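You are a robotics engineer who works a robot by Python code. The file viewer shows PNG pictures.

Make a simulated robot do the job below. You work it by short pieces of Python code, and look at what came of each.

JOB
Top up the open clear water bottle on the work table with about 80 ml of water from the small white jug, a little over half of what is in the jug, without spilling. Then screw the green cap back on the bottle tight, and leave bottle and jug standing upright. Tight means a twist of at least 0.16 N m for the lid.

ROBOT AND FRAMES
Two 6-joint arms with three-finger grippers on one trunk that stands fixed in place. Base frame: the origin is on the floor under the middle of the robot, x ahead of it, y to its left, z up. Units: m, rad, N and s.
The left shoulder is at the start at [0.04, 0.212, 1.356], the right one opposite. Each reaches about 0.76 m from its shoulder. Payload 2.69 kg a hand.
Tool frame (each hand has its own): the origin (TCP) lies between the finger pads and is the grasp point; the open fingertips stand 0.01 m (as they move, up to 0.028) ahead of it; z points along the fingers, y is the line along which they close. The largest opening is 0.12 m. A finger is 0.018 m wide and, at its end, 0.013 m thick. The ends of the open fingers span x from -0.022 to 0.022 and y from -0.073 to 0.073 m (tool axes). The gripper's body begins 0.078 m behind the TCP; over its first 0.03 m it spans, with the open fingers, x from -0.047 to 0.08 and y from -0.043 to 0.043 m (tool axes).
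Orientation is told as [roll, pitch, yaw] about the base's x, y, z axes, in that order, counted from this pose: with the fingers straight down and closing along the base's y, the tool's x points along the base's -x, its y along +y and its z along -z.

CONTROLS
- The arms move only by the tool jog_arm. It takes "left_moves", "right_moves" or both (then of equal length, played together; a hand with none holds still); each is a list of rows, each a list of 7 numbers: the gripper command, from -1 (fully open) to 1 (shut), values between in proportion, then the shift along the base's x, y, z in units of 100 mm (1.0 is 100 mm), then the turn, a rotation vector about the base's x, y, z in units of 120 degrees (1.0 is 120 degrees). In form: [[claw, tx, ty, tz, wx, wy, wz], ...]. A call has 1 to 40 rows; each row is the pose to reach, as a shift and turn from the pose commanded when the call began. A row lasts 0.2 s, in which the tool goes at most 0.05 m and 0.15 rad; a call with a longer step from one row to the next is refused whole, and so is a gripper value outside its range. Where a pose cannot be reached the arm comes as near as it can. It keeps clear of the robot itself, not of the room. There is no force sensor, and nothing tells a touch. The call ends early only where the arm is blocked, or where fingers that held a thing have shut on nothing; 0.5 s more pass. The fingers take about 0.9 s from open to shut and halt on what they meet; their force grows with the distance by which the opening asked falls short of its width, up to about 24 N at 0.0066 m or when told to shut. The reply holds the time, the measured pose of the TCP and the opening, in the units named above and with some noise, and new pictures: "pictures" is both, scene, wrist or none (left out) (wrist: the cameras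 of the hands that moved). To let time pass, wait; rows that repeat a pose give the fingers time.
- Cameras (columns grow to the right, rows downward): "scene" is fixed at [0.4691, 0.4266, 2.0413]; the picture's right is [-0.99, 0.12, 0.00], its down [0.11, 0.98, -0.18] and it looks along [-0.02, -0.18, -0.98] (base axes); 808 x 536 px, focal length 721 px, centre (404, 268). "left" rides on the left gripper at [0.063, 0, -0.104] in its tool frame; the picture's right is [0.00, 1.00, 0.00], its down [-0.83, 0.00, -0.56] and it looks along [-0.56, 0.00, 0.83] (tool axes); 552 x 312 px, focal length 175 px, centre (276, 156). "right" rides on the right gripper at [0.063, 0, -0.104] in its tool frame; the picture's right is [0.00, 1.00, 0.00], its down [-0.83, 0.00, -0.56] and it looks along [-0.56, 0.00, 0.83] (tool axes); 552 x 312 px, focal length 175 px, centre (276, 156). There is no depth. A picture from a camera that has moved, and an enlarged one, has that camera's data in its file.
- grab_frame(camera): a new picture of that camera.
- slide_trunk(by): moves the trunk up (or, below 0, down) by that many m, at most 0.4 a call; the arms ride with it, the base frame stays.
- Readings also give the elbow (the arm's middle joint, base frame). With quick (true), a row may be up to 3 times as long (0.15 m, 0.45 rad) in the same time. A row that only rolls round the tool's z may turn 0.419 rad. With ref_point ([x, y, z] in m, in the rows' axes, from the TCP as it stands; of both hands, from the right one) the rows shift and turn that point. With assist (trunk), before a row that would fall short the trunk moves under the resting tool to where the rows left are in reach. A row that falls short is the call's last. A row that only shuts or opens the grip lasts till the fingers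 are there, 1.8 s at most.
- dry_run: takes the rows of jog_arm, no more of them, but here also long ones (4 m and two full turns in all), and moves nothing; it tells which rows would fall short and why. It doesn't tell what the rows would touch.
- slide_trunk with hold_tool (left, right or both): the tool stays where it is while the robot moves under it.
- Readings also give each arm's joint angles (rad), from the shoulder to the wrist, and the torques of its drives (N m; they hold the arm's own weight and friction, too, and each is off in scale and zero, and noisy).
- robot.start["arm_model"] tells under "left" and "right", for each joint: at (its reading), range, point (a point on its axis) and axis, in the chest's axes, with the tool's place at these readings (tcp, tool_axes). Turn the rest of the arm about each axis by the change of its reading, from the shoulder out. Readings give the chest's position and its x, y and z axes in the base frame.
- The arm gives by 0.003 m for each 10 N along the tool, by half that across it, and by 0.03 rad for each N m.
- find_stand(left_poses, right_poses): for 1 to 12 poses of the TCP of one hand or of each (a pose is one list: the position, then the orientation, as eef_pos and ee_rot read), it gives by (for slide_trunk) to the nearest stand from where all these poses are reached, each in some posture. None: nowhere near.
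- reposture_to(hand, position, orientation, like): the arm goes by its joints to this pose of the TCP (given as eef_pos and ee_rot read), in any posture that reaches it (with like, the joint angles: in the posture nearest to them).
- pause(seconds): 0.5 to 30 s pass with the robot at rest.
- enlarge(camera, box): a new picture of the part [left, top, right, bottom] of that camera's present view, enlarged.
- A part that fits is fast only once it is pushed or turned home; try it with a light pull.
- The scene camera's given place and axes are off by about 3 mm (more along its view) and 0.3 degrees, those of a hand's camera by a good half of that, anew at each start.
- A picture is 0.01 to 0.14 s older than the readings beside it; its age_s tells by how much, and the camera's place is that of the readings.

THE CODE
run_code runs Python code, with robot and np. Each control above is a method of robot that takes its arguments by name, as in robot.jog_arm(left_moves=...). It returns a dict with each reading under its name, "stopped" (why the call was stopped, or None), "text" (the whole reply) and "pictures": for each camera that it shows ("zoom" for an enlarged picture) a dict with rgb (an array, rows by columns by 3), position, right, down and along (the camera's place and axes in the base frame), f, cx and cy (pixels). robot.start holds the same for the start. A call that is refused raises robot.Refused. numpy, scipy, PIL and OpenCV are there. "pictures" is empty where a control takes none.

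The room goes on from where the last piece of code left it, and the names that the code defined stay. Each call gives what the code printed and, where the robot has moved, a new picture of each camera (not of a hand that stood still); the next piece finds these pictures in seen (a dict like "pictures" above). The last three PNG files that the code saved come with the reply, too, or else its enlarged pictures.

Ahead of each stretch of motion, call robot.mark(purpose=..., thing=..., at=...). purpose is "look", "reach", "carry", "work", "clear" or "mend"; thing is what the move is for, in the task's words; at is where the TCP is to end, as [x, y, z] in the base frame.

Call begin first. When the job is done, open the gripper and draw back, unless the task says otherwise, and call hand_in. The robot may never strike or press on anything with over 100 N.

Request:
begin()

```text
The code runs in /workdir/runs/start0.
time: 0.0
left_eef_pos: [0.3364, 0.4036, 1.3797]
left_ee_rot: [0.0, -0.003, 0.002]
left_gripper_width: 0.1201
left_joint angles: [-0.119, 2.536, 0.0, 1.506, 2.539, -1.503, -0.037]
left_joint torques: [7.12, 7.43, -0.15, -4.27, -0.07, 0.0, -0.05]
left_elbow: [0.0983, 0.3807, 1.5903]
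right_eef_pos: [0.5514, -0.2135, 1.136]
right_ee_rot: [0.0, 0.001, 0.0]
right_gripper_width: 0.12
right_joint angles: [1.216, 0.0, 0.0, 0.794, 0.0, -2.011, 0.0]
right_joint torques: [16.3, -0.44, 0.96, 5.04, -0.03, -0.05, -0.01]
right_elbow: [0.3252, -0.214, 1.2795]
trunk travel left (down, up): [-0.483, 0.014]
chest position: [-0.0001, -0.0006, 1.3558]
chest axes: [[1.0, 0.0, -0.0002], [0.0, 1.0, -0.0001], [0.0002, 0.0001, 1.0]]
at 0 s; pictures: scene, right, left
```

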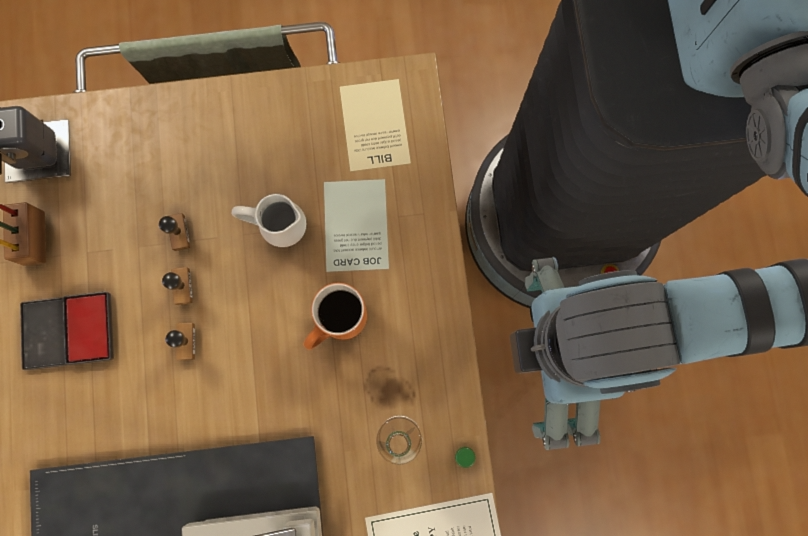

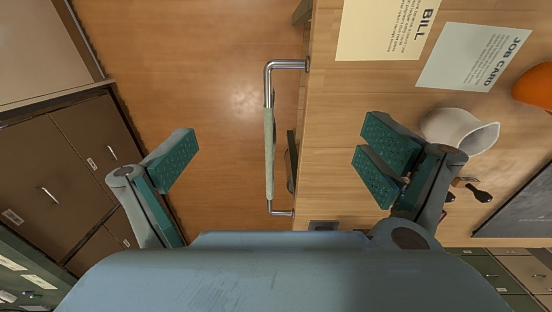

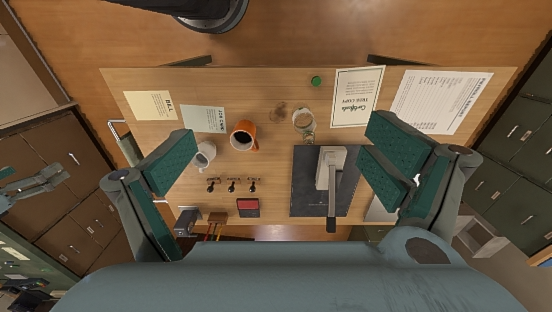

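```python
print(robot.start.keys())
print(robot.start['text'])
import pprint
pprint.pprint(robot.start['arm_model'])
for k,v in robot.start['pictures'].items():
    print(k,{a:b for a,b in v.items() if a!='rgb'})
from PIL import Image
z1=robot.enlarge(camera='scene',box=[350,390,500,490]); 
z2=robot.enlarge(camera='scene',box=[215,175,335,265]); 
z3=robot.enlarge(camera='right',box=[400,85,520,175]); 
for i,z in enumerate([z1,z2,z3]):
    print({a:b for a,b in z['pictures']['zoom'].items() if a!='rgb'}, z['pictures']['zoom']['rgb'].shape)
```

```text
dict_keys(['stopped', 'text', 'time', 'left_eef_pos', 'left_ee_rot', 'left_gripper_width', 'left_joint angles', 'left_joint torques', 'left_elbow', 'right_eef_pos', 'right_ee_rot', 'right_gripper_width', 'right_joint angles', 'right_joint torques', 'right_elbow', 'trunk travel left (down, up)', 'chest position', 'chest axes', 'pictures', 'arm_model'])
time: 0.0
left_eef_pos: [0.3364, 0.4036, 1.3797]
left_ee_rot: [0.0, -0.003, 0.002]
left_gripper_width: 0.1201
left_joint angles: [-0.119, 2.536, 0.0, 1.506, 2.539, -1.503, -0.037]
left_joint torques: [7.12, 7.43, -0.15, -4.27, -0.07, 0.0, -0.05]
left_elbow: [0.0983, 0.3807, 1.5903]
right_eef_pos: [0.5514, -0.2135, 1.136]
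right_ee_rot: [0.0, 0.001, 0.0]
right_gripper_width: 0.12
right_joint angles: [1.216, 0.0, 0.0, 0.794, 0.0, -2.011, 0.0]
right_joint torques: [16.3, -0.44, 0.96, 5.04, -0.03, -0.05, -0.01]
right_elbow: [0.3252, -0.214, 1.2795]
trunk travel left (down, up): [-0.483, 0.014]
chest position: [-0.0001, -0.0006, 1.3558]
chest axes: [[1.0, 0.0, -0.0002], [0.0, 1.0, -0.0001], [0.0002, 0.0001, 1.0]]
{'left': {'at': [-0.11956, 2.53666, 0.0, 1.50535, 2.53928, -1.50203, -0.03752],
          'axis': [[0.0, -1.0, -0.0001],
                   [0.9929, 0.0, -0.1191],
                   [0.0, 0.0, 0.0],
                   [-0.0677, 0.8226, -0.5646],
                   [-0.9972, -0.0372, 0.0654],
                   [0.0372, -0.9993, -0.0008],
                   [-0.0032, -0.0009, 1.0]],
          'point': [[0.0397, 0.1472, 0.0001],
                    [0.0397, 0.2119, 0.0001],
                    [0.0484, 0.2619, 0.072],
                    [0.096, 0.3786, 0.2362],
                    [0.1731, 0.3971, 0.254],
                    [0.3351, 0.4032, 0.2434],
                    [0.3353, 0.4032, 0.1884]],
          'range': [[-1.15192, 2.96706],
                    [-0.40143, 2.56563],
                    [0.0, 0.0],
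                    [0.03491, 2.51327],
                    [-2.86234, 2.86234],
                    [-2.00713, 2.00713],
                    [-3.00197, 3.00197]],
          'slides': [False, False, False, False, False, False, False],
          'tcp': [0.3358, 0.4034, 0.023],
          'tool_axes': [[-1.0, 0.0003, -0.0032],
                        [0.0003, 1.0, 0.0009],
                        [0.0032, 0.0009, -1.0]]},
 'right': {'at': [1.21597, 0.0, 0.0, 0.79343, 0.00017, -2.0101, 0.0],
           'axis': [[0.0, -1.0, -0.0001],
                    [-0.3473, 0.0001, -0.9378],
                    [0.0, 0.0, 0.0],
                    [-0.0001, -1.0, -0.0001],
                    [0.9053, -0.0001, 0.4247],
                    [0.0, -1.0, -0.0002],
                    [-0.0006, 0.0002, -1.0]],
           'point': [[0.0397, -0.1476, 0.0001],
                     [0.0397, -0.2122, 0.0001],
                     [0.1222, -0.2122, -0.0305],
                     [0.3243, -0.2123, -0.0757],
                     [0.4052, -0.2123, -0.0684],
                     [0.5523, -0.2123, 0.0006],
                     [0.5522, -0.2123, -0.0544]],
           'range': [[-1.15192, 2.96706],
                     [-0.40143, 2.56563],
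                     [0.0, 0.0],
                     [0.03491, 2.51327],
                     [-2.86234, 2.86234],
                     [-2.00713, 2.00713],
                     [-3.00197, 3.00197]],
           'slides': [False, False, False, False, False, False, False],
           'tcp': [0.5522, -0.2122, -0.2198],
           'tool_axes': [[-1.0, 0.0001, 0.0006],
                         [0.0001, 1.0, 0.0002],
                         [-0.0006, 0.0002, -1.0]]}}
scene {'position': array([0.4691, 0.4266, 2.0413]), 'right': array([-0.9932,  0.1165,  0.    ]), 'down': array([ 0.1147,  0.9776, -0.1766]), 'along': array([-0.0206, -0.1754, -0.9843]), 'f': 720.9, 'cx': 404.0, 'cy': 268.0, 'age_s': 0.112}
right {'position': array([ 0.4886, -0.2111,  1.2403]), 'right': array([-4.2e-03,  1.0e+00,  3.0e-04]), 'down': array([0.8311, 0.0033, 0.5561]), 'along': array([ 0.5561,  0.0027, -0.8311]), 'f': 175.3, 'cx': 276.0, 'cy': 156.0, 'age_s': 0.116}
left {'position': array([0.2732, 0.4023, 1.4826]), 'right': array([0.0052, 1.    , 0.0011]), 'down': array([ 0.8298, -0.0049,  0.558 ]), 'along': array([ 0.558 , -0.002 , -0.8298]), 'f': 175.3, 'cx': 276.0, 'cy': 156.0, 'age_s': 0.121}
{'position': array([0.4691, 0.4266, 2.0413]), 'right': array([-0.9932,  0.1165,  0.    ]), 'down': array([ 0.1147,  0.9776, -0.1766]), 'along': array([-0.0206, -0.1754, -0.9843]), 'f': 3864.2, 'cx': 291.4, 'cy': -653.9, 'age_s': 0.112} (536, 808, 3)
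{'position': array([0.4691, 0.4266, 2.0413]), 'right': array([-0.9932,  0.1165,  0.    ]), 'down': array([ 0.1147,  0.9776, -0.1766]), 'along': array([-0.0206, -0.1754, -0.9843]), 'f': 4293.6, 'cx': 1172.3, 'cy': 553.9, 'age_s': 0.112} (536, 808, 3)
{'position': array([ 0.4886, -0.2111,  1.2403]), 'right': array([-4.2e-03,  1.0e+00,  3.0e-04]), 'down': array([0.8311, 0.0033, 0.5561]), 'along': array([ 0.5561,  0.0027, -0.8311]), 'f': 607.6, 'cx': -361.9, 'cy': 246.1, 'age_s': 0.116} (312, 552, 3)
at 0 s; pictures: 002_zoom.png, 003_zoom.png, 004_zoom.png
```

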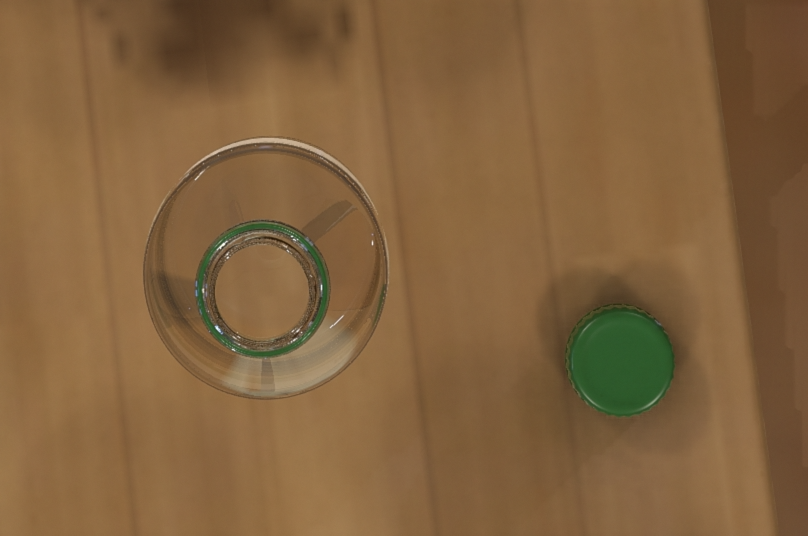

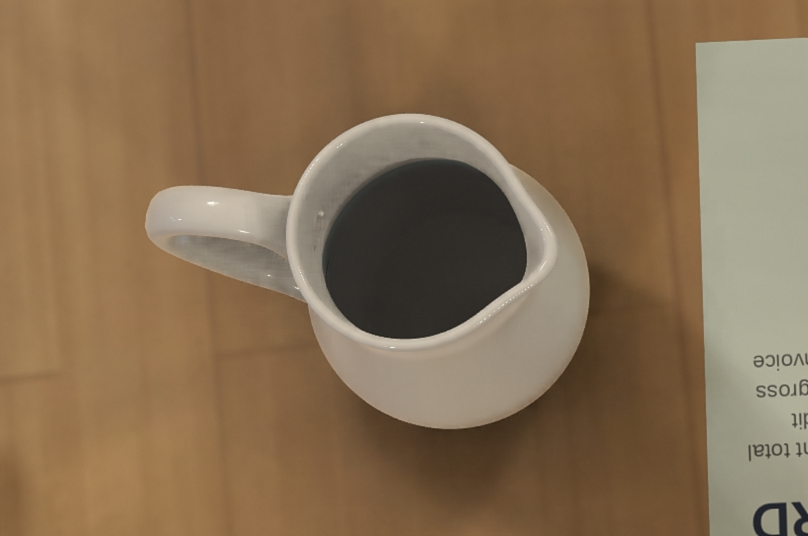

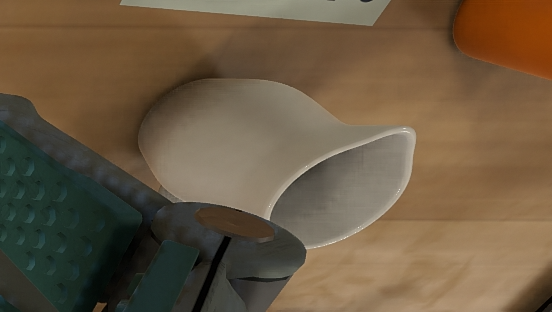

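```python
Z={}
Z['s_bot']=z1['pictures']['zoom'];Z['s_jug']=z2['pictures']['zoom'];Z['r_jug']=z3['pictures']['zoom']
def zoom(cam,box,name):
    z=robot.enlarge(camera=cam,box=box)['pictures']['zoom']; Z[name]=z; return z
zoom('left',[265,65,365,155],'l_bot')
zoom('left',[175,130,245,180],'l_jug')
zoom('left',[282,100,332,150],'l_bot2')
def ray(p,u,v):
    d=p['along']+p['right']*(u-p['cx'])/p['f']+p['down']*(v-p['cy'])/p['f']
    return np.array(p['position']),d/np.linalg.norm(d)
def tri(*obs):
    A=np.zeros((3,3));b=np.zeros(3);rs=[]
    for p,u,v in obs:
        o,d=ray(p,u,v);M=np.eye(3)-np.outer(d,d);A+=M;b+=M@o;rs.append((o,M))
    x=np.linalg.solve(A,b)
    return x,[float(np.linalg.norm(M@(x-o))) for o,M in rs]
def onz(p,u,v,z):
    o,d=ray(p,u,v);return o+d*(z-o[2])/d[2]
def proj(p,X):
    X=np.asarray(X)-p['position'];w=X@p['along']
    return np.stack([p['cx']+p['f']*(X@p['right'])/w,p['cy']+p['f']*(X@p['down'])/w],-1)
np.set_printoptions(precision=4,suppress=True,linewidth=150)
for k in ['l_bot','l_jug','l_bot2']: print({a:b for a,b in Z[k].items() if a!='rgb'})
```

```text
{'position': array([0.2732, 0.4023, 1.4826]), 'right': array([0.0052, 1.    , 0.0011]), 'down': array([ 0.8298, -0.0049,  0.558 ]), 'along': array([ 0.558 , -0.002 , -0.8298]), 'f': 607.6, 'cx': 140.8, 'cy': 315.5, 'age_s': 0.121}
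{'position': array([0.2732, 0.4023, 1.4826]), 'right': array([0.0052, 1.    , 0.0011]), 'down': array([ 0.8298, -0.0049,  0.558 ]), 'along': array([ 0.558 , -0.002 , -0.8298]), 'f': 1093.7, 'cx': 687.8, 'cy': 162.2, 'age_s': 0.121}
{'position': array([0.2732, 0.4023, 1.4826]), 'right': array([0.0052, 1.    , 0.0011]), 'down': array([ 0.8298, -0.0049,  0.558 ]), 'along': array([ 0.558 , -0.002 , -0.8298]), 'f': 1093.7, 'cx': 82.6, 'cy': 349.4, 'age_s': 0.121}
at 0 s; pictures: 005_zoom.png, 006_zoom.png, 007_zoom.png
```

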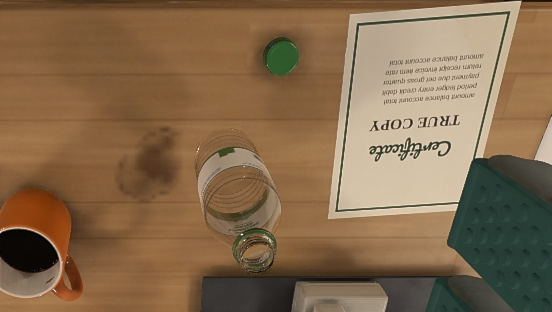

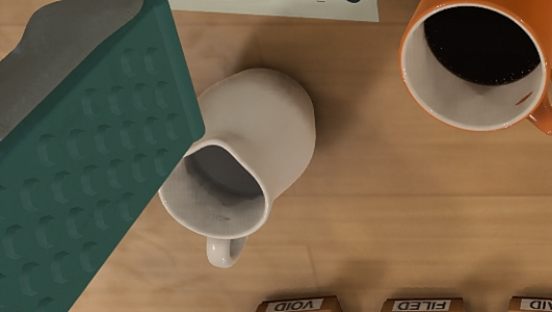

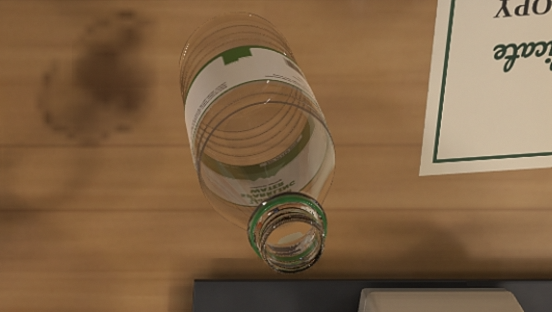

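```python
S=robot.start['pictures']['scene'];L=robot.start['pictures']['left'];R=robot.start['pictures']['right']
print('cap top',tri((Z['s_bot'],620.5,362),(Z['l_bot'],281.5,58)))
print('mouth',tri((Z['s_bot'],262,293),(Z['l_bot2'],291,244)))
print('ring',tri((Z['s_bot'],262.5,288.5),(Z['l_bot2'],287.5,227)))
print('cert corner',tri((S,365,517),(Z['l_bot'],329,218.5)))
print('cert corner2',tri((S,493,493),(Z['l_bot'],350,14.5)))
print('jobcard',tri((Z['s_jug'],696,42.5),(R,415.5,86)))
print('jobcard',tri((S,327,271),(R,489,92),(Z['l_jug'],378,21)))
print('jobcard',tri((S,388.5,269),(R,532,30),(L,225,107)))
print('bill',tri((S,340,86),(R,336,60),(L,138,120)))
print('spout',tri((Z['s_jug'],556,250),(Z['r_jug'],413,130),(Z['l_jug'],215,139)))
def sv(p,name,box=None,s=2):
    im=Image.fromarray(p['rgb'])
    if box: im=im.crop(box)
    im.resize((int(im.width*s),int(im.height*s)),Image.BICUBIC).save(name)
zoom('left',[265,104,357,156],'l_bot3')
zoom('scene',[335,395,470,484],'s_bot2')
sv(Z['l_bot2'],'a.png',(150,0,400,312),3)
sv(Z['s_bot'],'b.png',(120,120,420,420),3)
```

```text
cap top (array([0.3861, 0.5279, 0.9032]), [0.00029306664424319143, 0.0002930666442433305])
mouth (array([0.4829, 0.4849, 1.0959]), [0.00012129963385133372, 0.00012129963385142993])
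ring (array([0.4828, 0.4852, 1.0818]), [0.0006088015788103593, 0.0006088015788101701])
cert corner (array([0.5485, 0.5994, 0.8917]), [0.0014317338125472855, 0.0014317338125473392])
cert corner2 (array([0.3514, 0.5845, 0.8993]), [0.00047646378000693176, 0.000476463780006903])
jobcard (array([0.562 , 0.0598, 0.8826]), [0.0016053764978960579, 0.0016053764978960856])
jobcard (array([0.5726, 0.2113, 0.8813]), [0.0024794219989078235, 0.001972918524026368, 0.0013146966884249912])
jobcard (array([0.4726, 0.2205, 0.8765]), [0.0035814105007980802, 0.002051501553306554, 0.0025526681146860767])
bill (array([ 0.5184, -0.1036,  0.8806]), [0.004020275570790826, 0.0020949902565107962, 0.0030208191509431713])
spout (array([0.5949, 0.1422, 0.9805]), [0.001770771438085697, 0.0021389116562779737, 0.001237874992856369])
at 0 s; pictures: a.png, b.png
```

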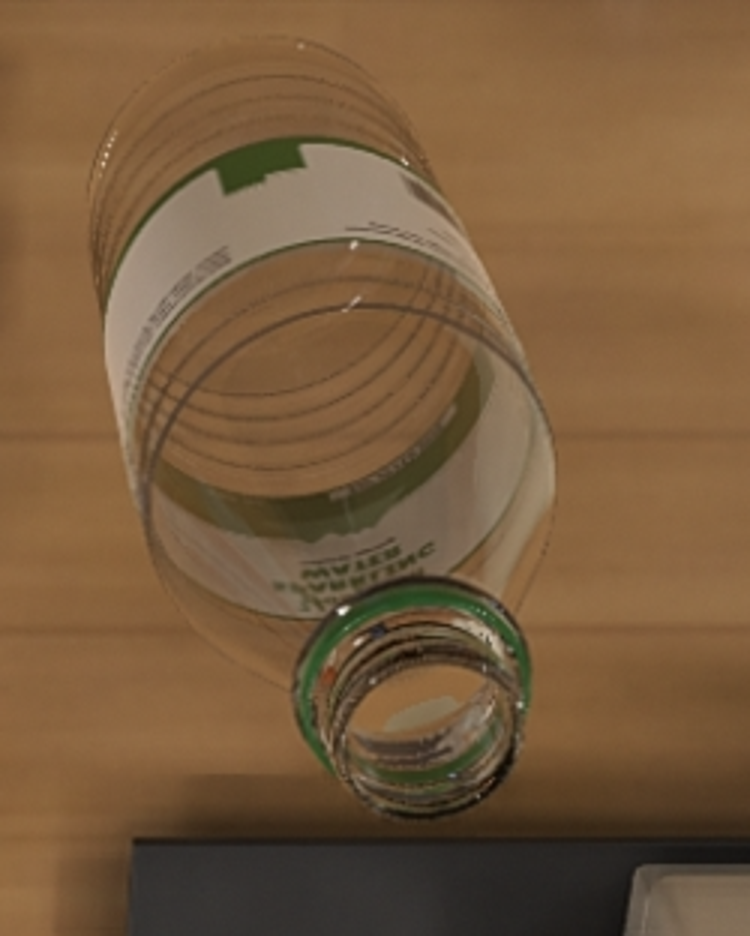

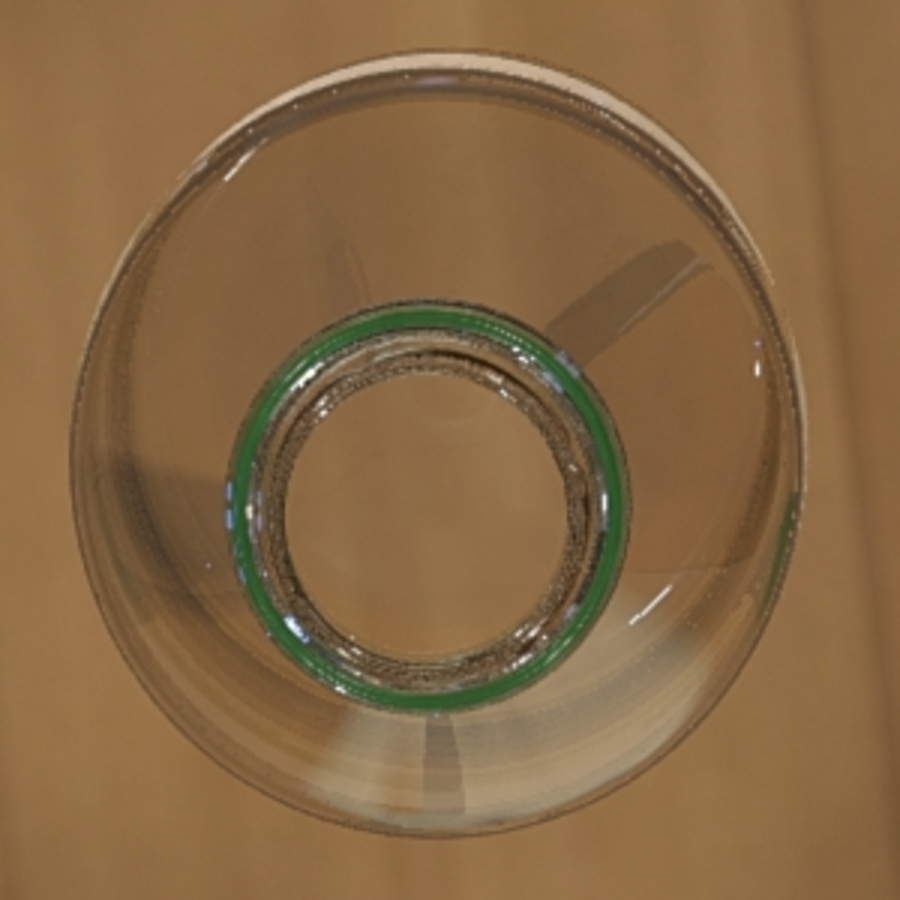

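```python
import cv2,time
t0=time.time()
def tiles(cam,x0,y0,x1,y1,w,h):
    out=[]
    for y in range(y0,y1,h-4):
        for x in range(x0,x1,w-4):
            W,H=(808,536) if cam=='scene' else (552,312)
            xx=min(x,W-w);yy=min(y,H-h)
            out.append(robot.enlarge(camera=cam,box=[xx,yy,xx+w,yy+h])['pictures']['zoom'])
    return out
TS=tiles('scene',0,40,510,536,270,179)
TL=tiles('left',100,60,400,225,110,62)
TR=tiles('right',300,0,552,210,138,78)
print(len(TS),len(TL),len(TR),time.time()-t0)
def rect(ts,z,xr=(0.33,1.05),yr=(-0.16,0.8),res=0.0006):
    xs=np.arange(xr[1],xr[0],-res);ys=np.arange(yr[1],yr[0],-res)
    X,Y=np.meshgrid(xs,ys,indexing='ij');P=np.stack([X,Y,np.full_like(X,z)],-1)
    out=np.zeros(X.shape+(3,),np.uint8)
    for p in ts:
        uv=proj(p,P).astype(np.float32)-0.5;H,W=p['rgb'].shape[:2]
        m=(uv[...,0]>=1)&(uv[...,0]<W-2)&(uv[...,1]>=1)&(uv[...,1]<H-2)
        im=cv2.remap(p['rgb'],uv[...,0],uv[...,1],cv2.INTER_LINEAR);out[m]=im[m]
    return out,P
rS,PP=rect(TS,0.885);rL,_=rect(TL,0.885);rR,_=rect(TR,0.885)
Image.fromarray(rS).save('a.png');Image.fromarray(rL).save('b.png');Image.fromarray(rR).save('c.png')
print(TS[-1]['position'],TL[-1]['position'],TR[-1]['position'])
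```

```text
6 9 6 10.918952465057373
[0.4691 0.4266 2.0413] [0.2732 0.4023 1.4826] [ 0.4886 -0.2111  1.2403]
at 0 s; pictures: a.png, b.png, c.png
```

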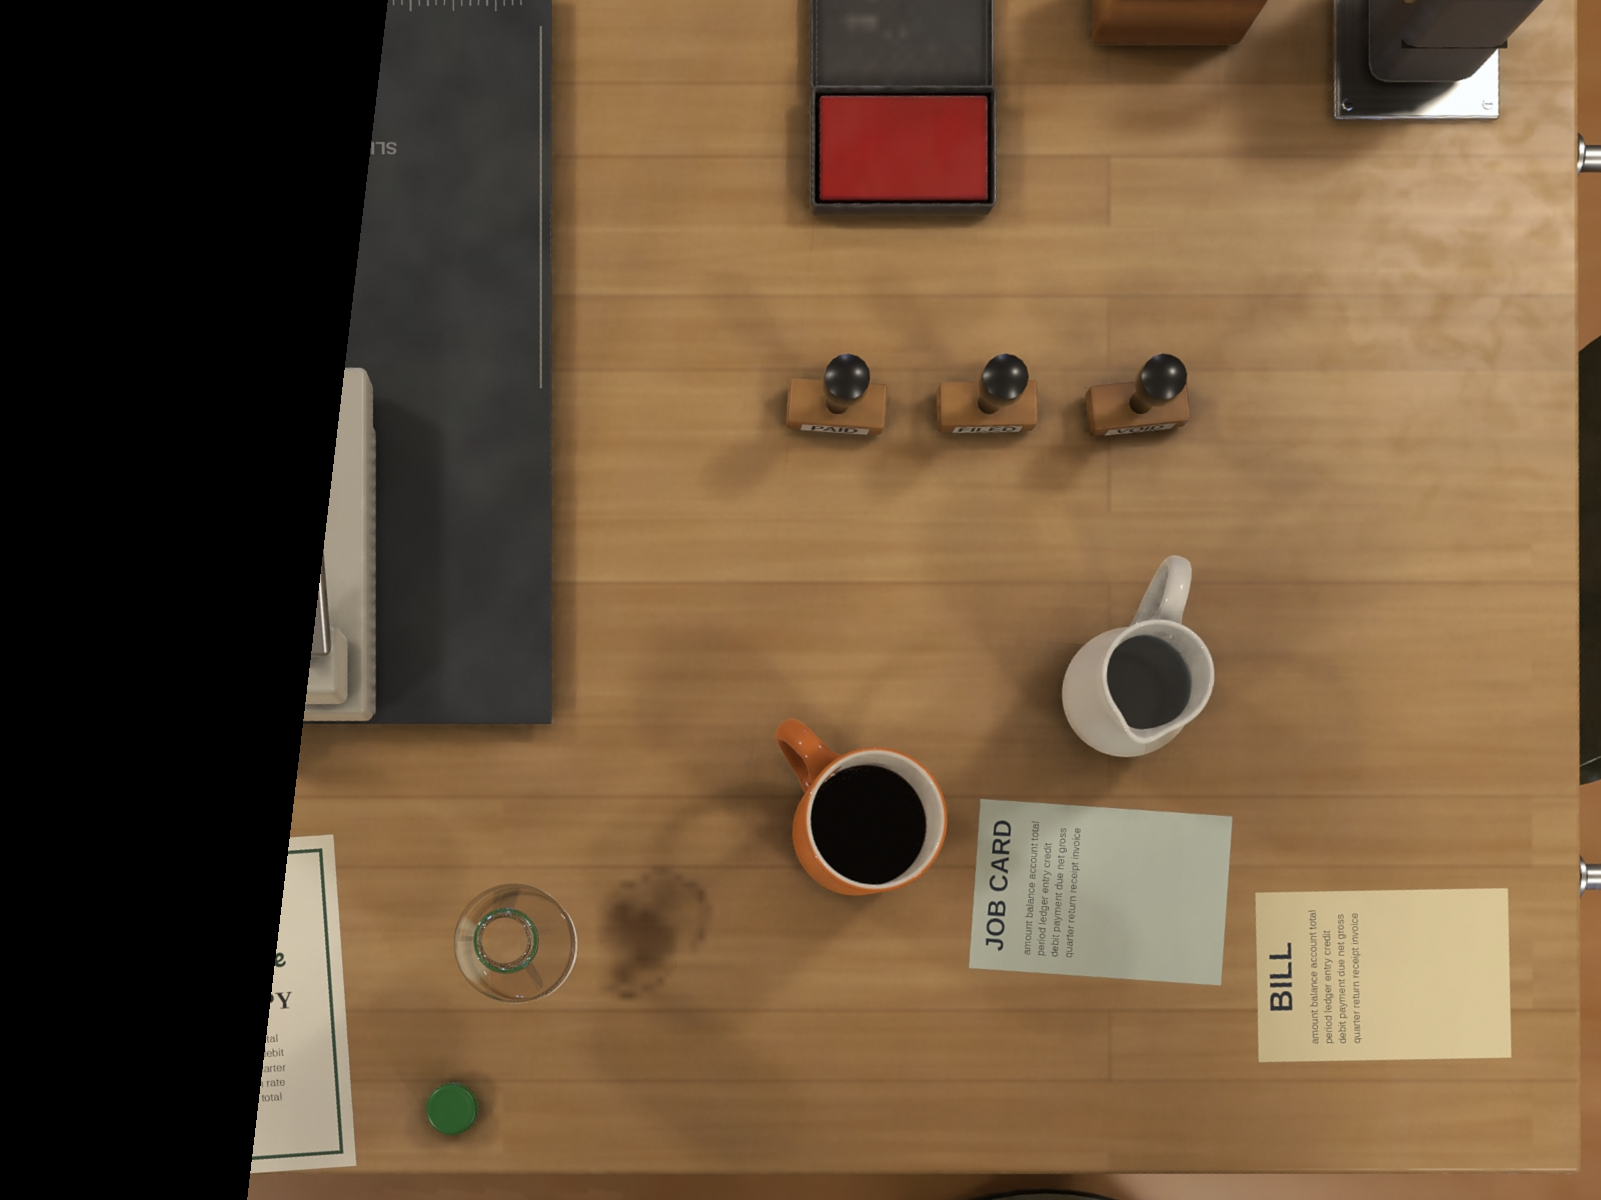

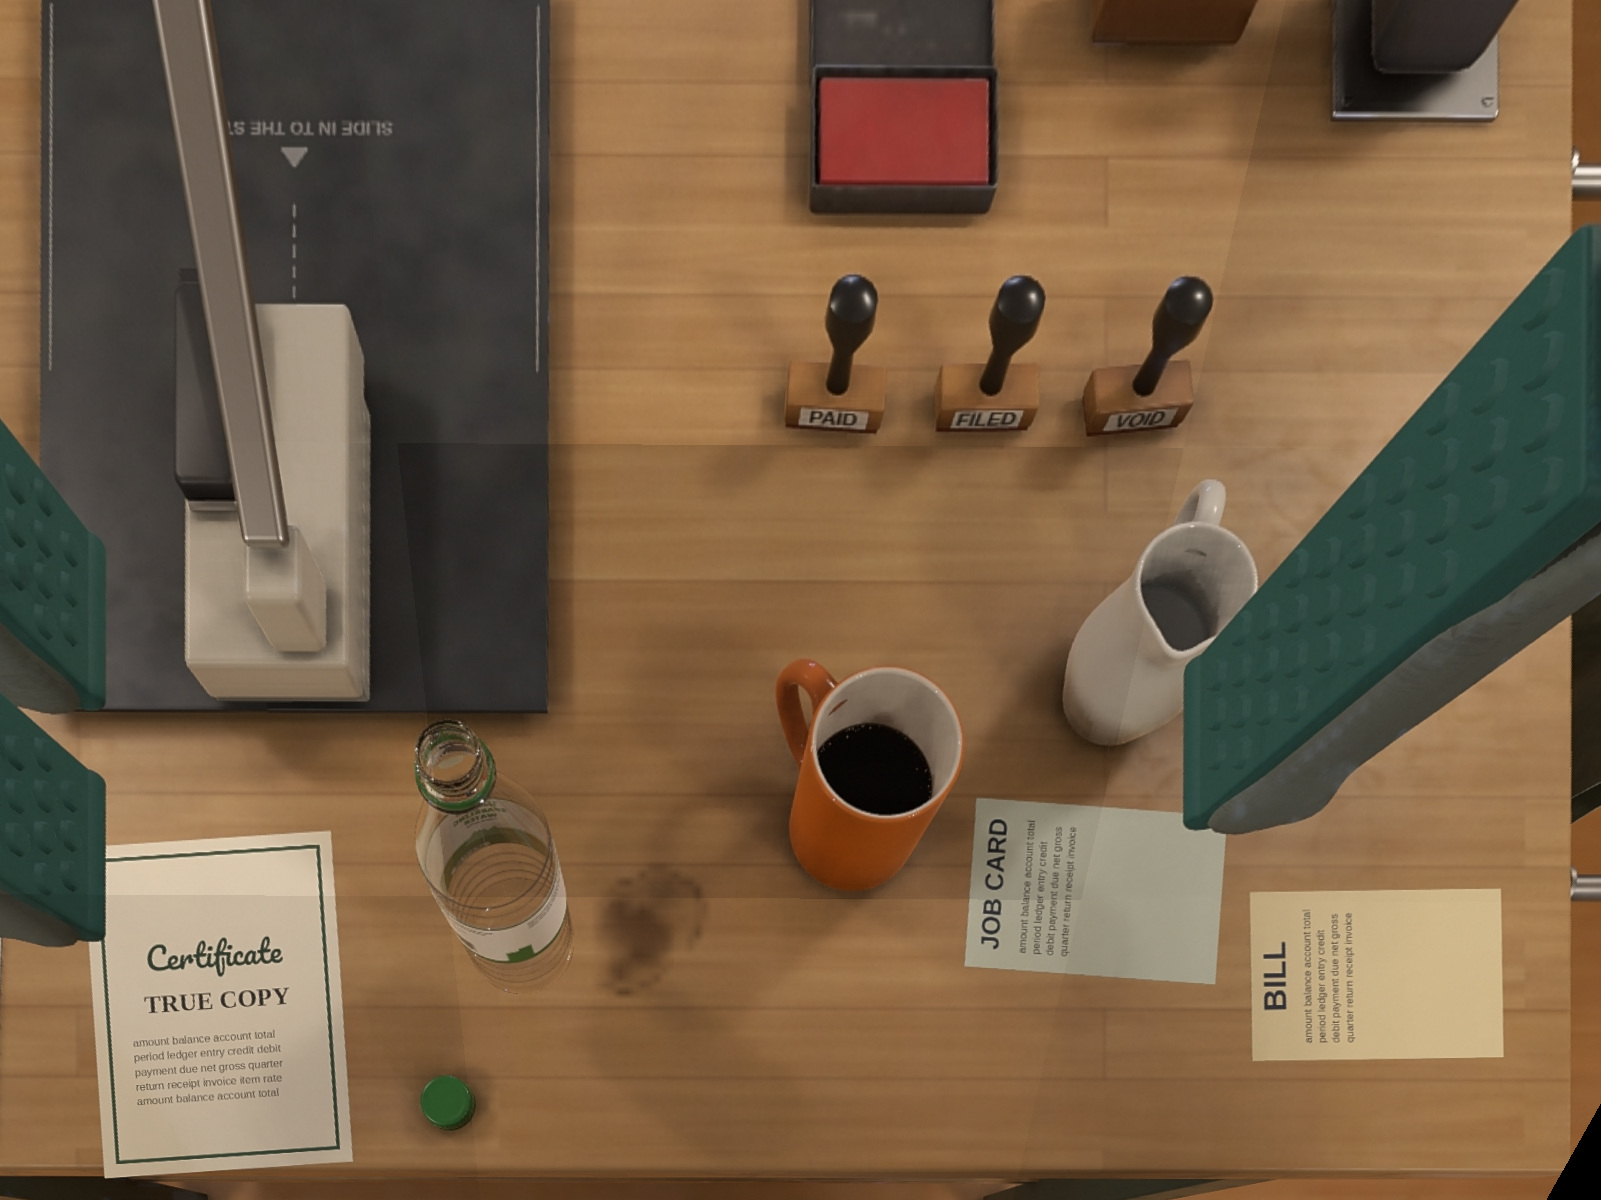

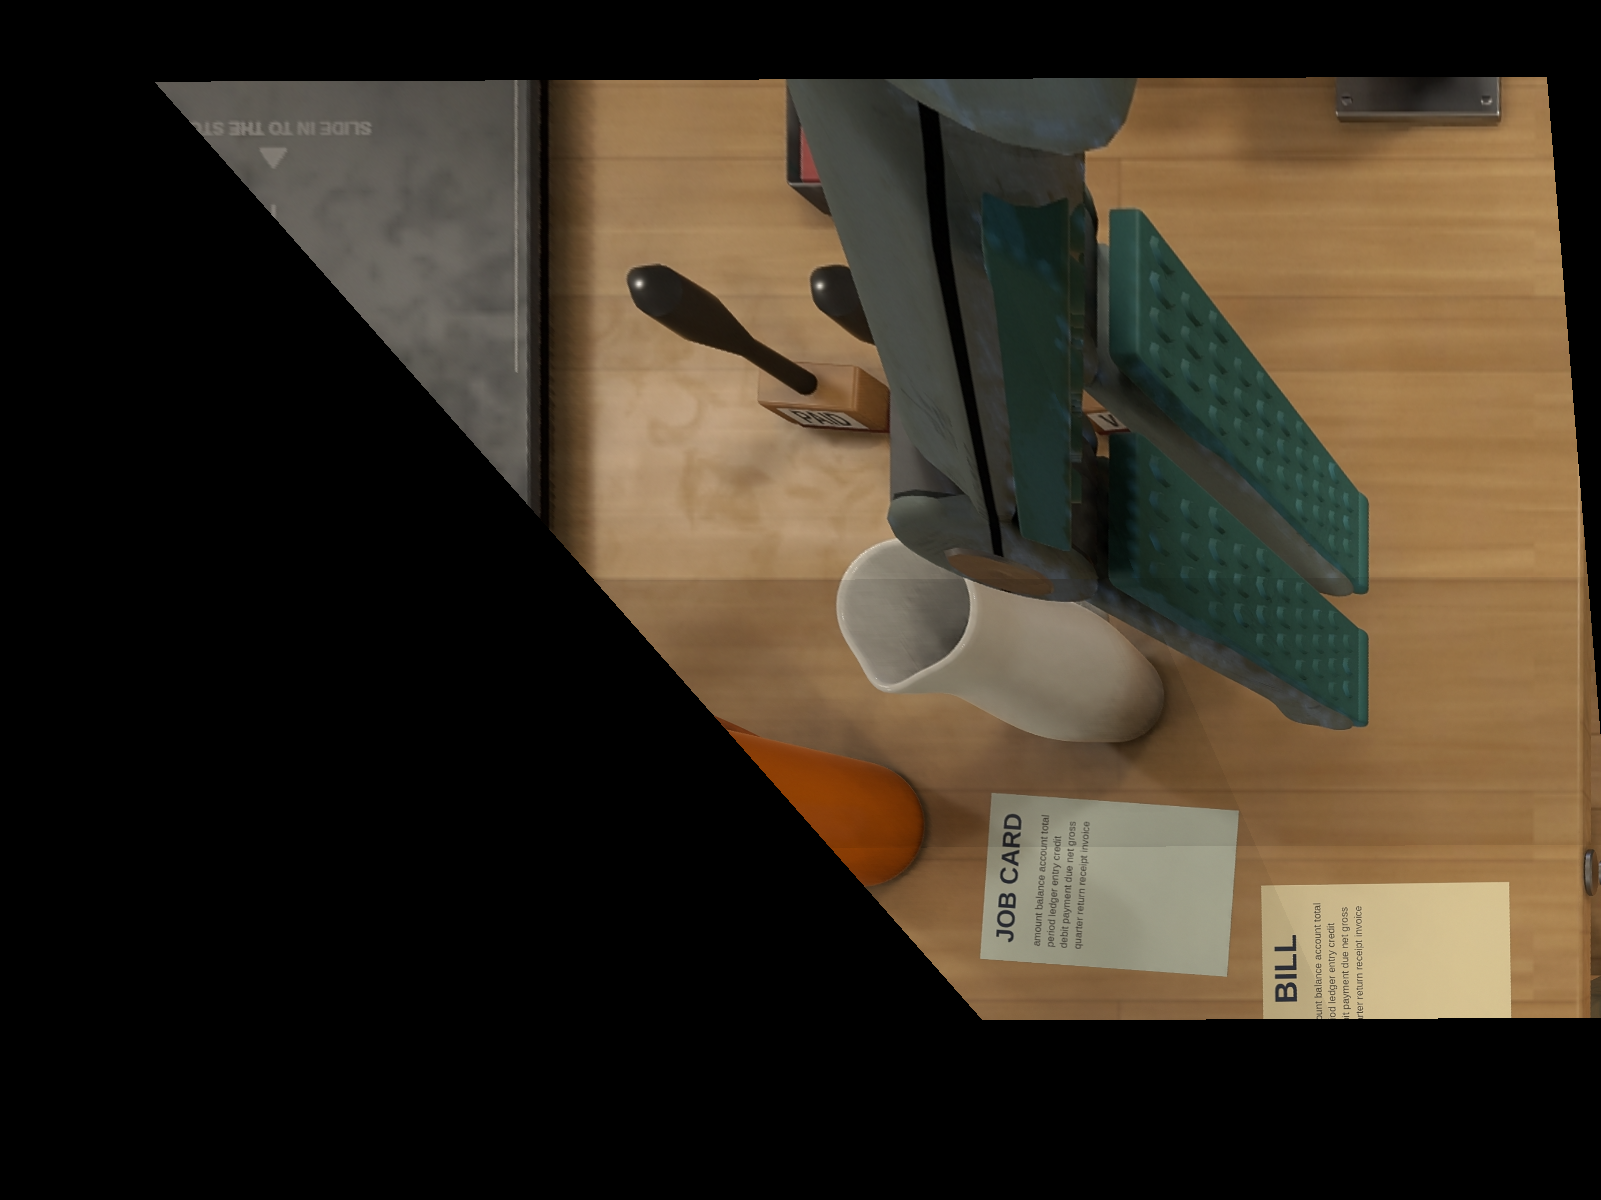

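```python
from scipy.optimize import least_squares
from scipy.spatial.transform import Rotation as Rot
def sub(im,pt):
    g=cv2.cvtColor(im,cv2.COLOR_RGB2GRAY).astype(np.float32) if False else im[...,2].astype(np.float32)
    c=cv2.cornerSubPix(g,np.array([[pt]],np.float32),(6,6),(-1,-1),(3,40,0.01))[0,0]
    return c if np.linalg.norm(c-pt)<3 else np.array(pt,float)
def r2w(c): return np.array([1.05-c[1]*0.0006,0.8-c[0]*0.0006,0.885])
C=[[(980,799),(976,798),(991,793)],[(1232,816),None,(1238,810)],[(969,968),(965,967),(980,959)],[(1221,985),(1216,984),(1227,976)],
[(1255,892),(1250,892),(1261,885)],[(1507,888),(1500,889),(1509,882)],[(1258,1061),(1253,1060),None],[(1511,1057),(1503,1056),None],[(333,835),(331,831),None],[(356,1165),(352,1161),None]]
C2=[[(541,388),(537,371),(516,372)],[(1348,104),(1347,101),(1346,100)],[(1488,105),(1487,102),(1486,100)]]
cams0=[S,L,R];ims=[rS,rL,rR]
obs=[]
for i,c in enumerate(C+C2):
    for k in range(3):
        if c[k] is not None:
            pt=sub(ims[k],np.array(c[k],float)) if i<len(C) else c[k]
            obs.append((i,k,proj(cams0[k],r2w(pt))))
def corr(p,d):
    Rm=Rot.from_rotvec(d[3:6]).as_matrix();q=dict(p)
    M=np.stack([p['right'],p['down'],p['along']],1);U,_,Vt=np.linalg.svd(M);M=Rm@U@Vt
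    q['position']=p['position']+d[:3];q['right'],q['down'],q['along']=M.T
    return q
n=len(C+C2)
def res(x):
    cs=[corr(cams0[k],x[6*k:6*k+6]) for k in range(3)];zt=x[18];P=x[19:].reshape(n,3)
    r=[]
    for i,k,uv in obs:
        sig=[0.25,0.12,0.15][k]*(1 if i<len(C) else 2)
        r+=list((proj(cs[k],P[i])-uv)/sig)
    r+=list((P[:len(C),2]-zt)/0.0001)
    r+=list(x[:6]/[.002,.002,.004,.003,.003,.003])+list(x[6:12]/[.0013,.0013,.0013,.003,.003,.003])+list(x[12:18]/[.0013,.0013,.0013,.003,.003,.003])
    return np.array(r)
x0=np.r_[np.zeros(18),0.885,np.concatenate([r2w(c[0]) for c in C+C2])]
o=least_squares(res,x0,x_scale=1e-3)
cov=np.linalg.inv(o.jac.T@o.jac)
print(o.cost,len(o.fun)-len(x0));print(o.x[:18].reshape(3,6),o.x[18],np.sqrt(cov[18,18]));P=o.x[19:].reshape(n,3);print(P)
print(np.linalg.norm(P[0]-P[1]),np.linalg.norm(P[0]-P[2]),np.linalg.norm(P[4]-P[5]),np.linalg.norm(P[4]-P[6]),np.linalg.norm(P[8]-P[9]))
print(o.fun[:2*len(obs)].round(1))
dS,dL,dR=o.x[:18].reshape(3,6)
ZC={k:corr(v,{'s':dS,'l':dL,'r':dR}[k[0]]) for k,v in Z.items()}
print('cap top',tri((ZC['s_bot'],620.5,362),(ZC['l_bot'],281.5,58)))
print('mouth',tri((ZC['s_bot'],262,293),(ZC['l_bot2'],291,244)))
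print('ring',tri((ZC['s_bot'],262.5,288.5),(ZC['l_bot2'],287.5,227)))
print('spout',tri((ZC['s_jug'],556,250),(ZC['r_jug'],413,130),(ZC['l_jug'],215,139)))
```

```text
3.1868582844479736 38
[[ 0.001   0.0004 -0.0006  0.0024 -0.0021 -0.001 ]
 [ 0.0003  0.0004 -0.0009  0.0001 -0.0003  0.0022]
 [-0.0007 -0.0005  0.0009  0.0027  0.001   0.0017]] 0.8799206490441239 0.0019266088429223966
[[ 0.5745  0.2142  0.8799]
 [ 0.5637  0.0627  0.8799]
 [ 0.4729  0.2213  0.8799]
 [ 0.4621  0.0698  0.8799]
 [ 0.5179  0.0489  0.8799]
 [ 0.5204 -0.1028  0.8799]
 [ 0.4159  0.0469  0.8799]
 [ 0.4186 -0.1047  0.8799]
 [ 0.5537  0.6042  0.8799]
 [ 0.3539  0.5904  0.8799]
 [ 0.818   0.4779  0.8943]
 [ 0.9902 -0.0059  0.885 ]
 [ 0.9898 -0.0899  0.8848]]
0.15188684554798354 0.10187564517549555 0.1516985892451054 0.10201105954915105 0.20030308016158424
[ 0.2 -0.4  0.3 -0.   0.   0.1  0.1 -0.1  0.1  0.1 -0.3 -0.1 -0.1  0.2  0.2 -0.1 -0.1  0.2  0.1 -0.1 -0.2 -0.1  0.1  0.   0.1 -0.  -0.1  0.  -0.
  0.1 -0.   0.  -0.  -0.   0.  -0.1  0.1  0.   0.   0.1 -0.1  0.  -0.2 -0.   0.  -0.2  0.1  0.2 -0.2  0.  -0.1  0.1 -0.3 -0.2  0.   0.1  0.2  0.2
 -0.   0.2 -0.2  0.1 -0.1  0.  -0.1  0.1  0.1 -0.2]
cap top (array([0.3888, 0.532 , 0.8885]), [0.00010955505569583056, 0.00010955505569576399])
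mouth (array([0.4862, 0.4875, 1.0892]), [0.00031503143316532827, 0.0003150314331654941])
ring (array([0.4861, 0.4878, 1.0748]), [0.00016408074975880746, 0.0001640807497585619])
spout (array([0.5957, 0.1447, 0.9807]), [0.0005837034031013307, 0.0006648086036931303, 0.0010911967935776415])
at 0 s; pictures: none, as the robot has not moved
```

```python
ZT=0.880
zoom('right',[412,104,504,160],'r_jug2')
zoom('scene',[205,175,340,265],'s_jug2')
zoom('left',[160,132,252,184],'l_jug2')
zoom('left',[0,155,92,207],'l_grip')
zoom('scene',[490,250,700,455],'s_grip')
ZC={k:corr(v,{'s':dS,'l':dL,'r':dR}[k[0]]) for k,v in Z.items()}
from PIL import ImageDraw
def show(p,name,box=None,s=2,curves=(),pts=(),gamma=1.0,grid=0,gain=1.0):
    a=p['rgb']
    if gamma!=1 or gain!=1: a=(np.clip(gain*(a/255.)**gamma,0,1)*255).astype(np.uint8)
    im=Image.fromarray(a)
    if box is None: box=(0,0,im.width,im.height)
    im=im.crop(box);im=im.resize((int(im.width*s),int(im.height*s)),Image.BICUBIC);d=ImageDraw.Draw(im)
    cols=[(255,0,0),(0,255,255),(255,255,0),(0,0,255),(255,0,255),(0,255,0)]
    if grid:
        for x in range(-(-box[0]//grid)*grid,box[2],grid):
            d.text(((x-box[0])*s+2,0),str(x),fill=(255,255,0))
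            for y in range(-(-box[1]//grid)*grid,box[3],grid):
                X,Y=(x-box[0])*s,(y-box[1])*s;d.line([X-3,Y,X+3,Y],fill=(0,255,255));d.line([X,Y-3,X,Y+3],fill=(0,255,255))
        for y in range(-(-box[1]//grid)*grid,box[3],grid): d.text((0,(y-box[1])*s+2),str(y),fill=(255,255,0))
    for i,c in enumerate(curves):
        uv=(proj(p,c)-box[:2])*s;d.line([tuple(q) for q in uv],fill=cols[i%6],width=1)
    for i,c in enumerate(pts):
        for q in np.atleast_2d((proj(p,c)-box[:2])*s): d.ellipse([q[0]-1.2,q[1]-1.2,q[0]+1.2,q[1]+1.2],fill=cols[i%6])
    if name: im.save(name)
    return im
def circ(c,r,n=73):
    t=np.linspace(0,2*np.pi,n);return np.array(c)+r*np.stack([np.cos(t),np.sin(t),0*t],1)
show(ZC['r_jug2'],'a.png',s=2.5,grid=50);show(ZC['s_jug2'],'b.png',(140,80,660,460),s=2.5,grid=50,gamma=0.8);show(ZC['l_jug2'],'c.png',(150,30,370,270),s=4.5,grid=25)
```

```text
at 0 s; pictures: a.png, b.png, c.png
```

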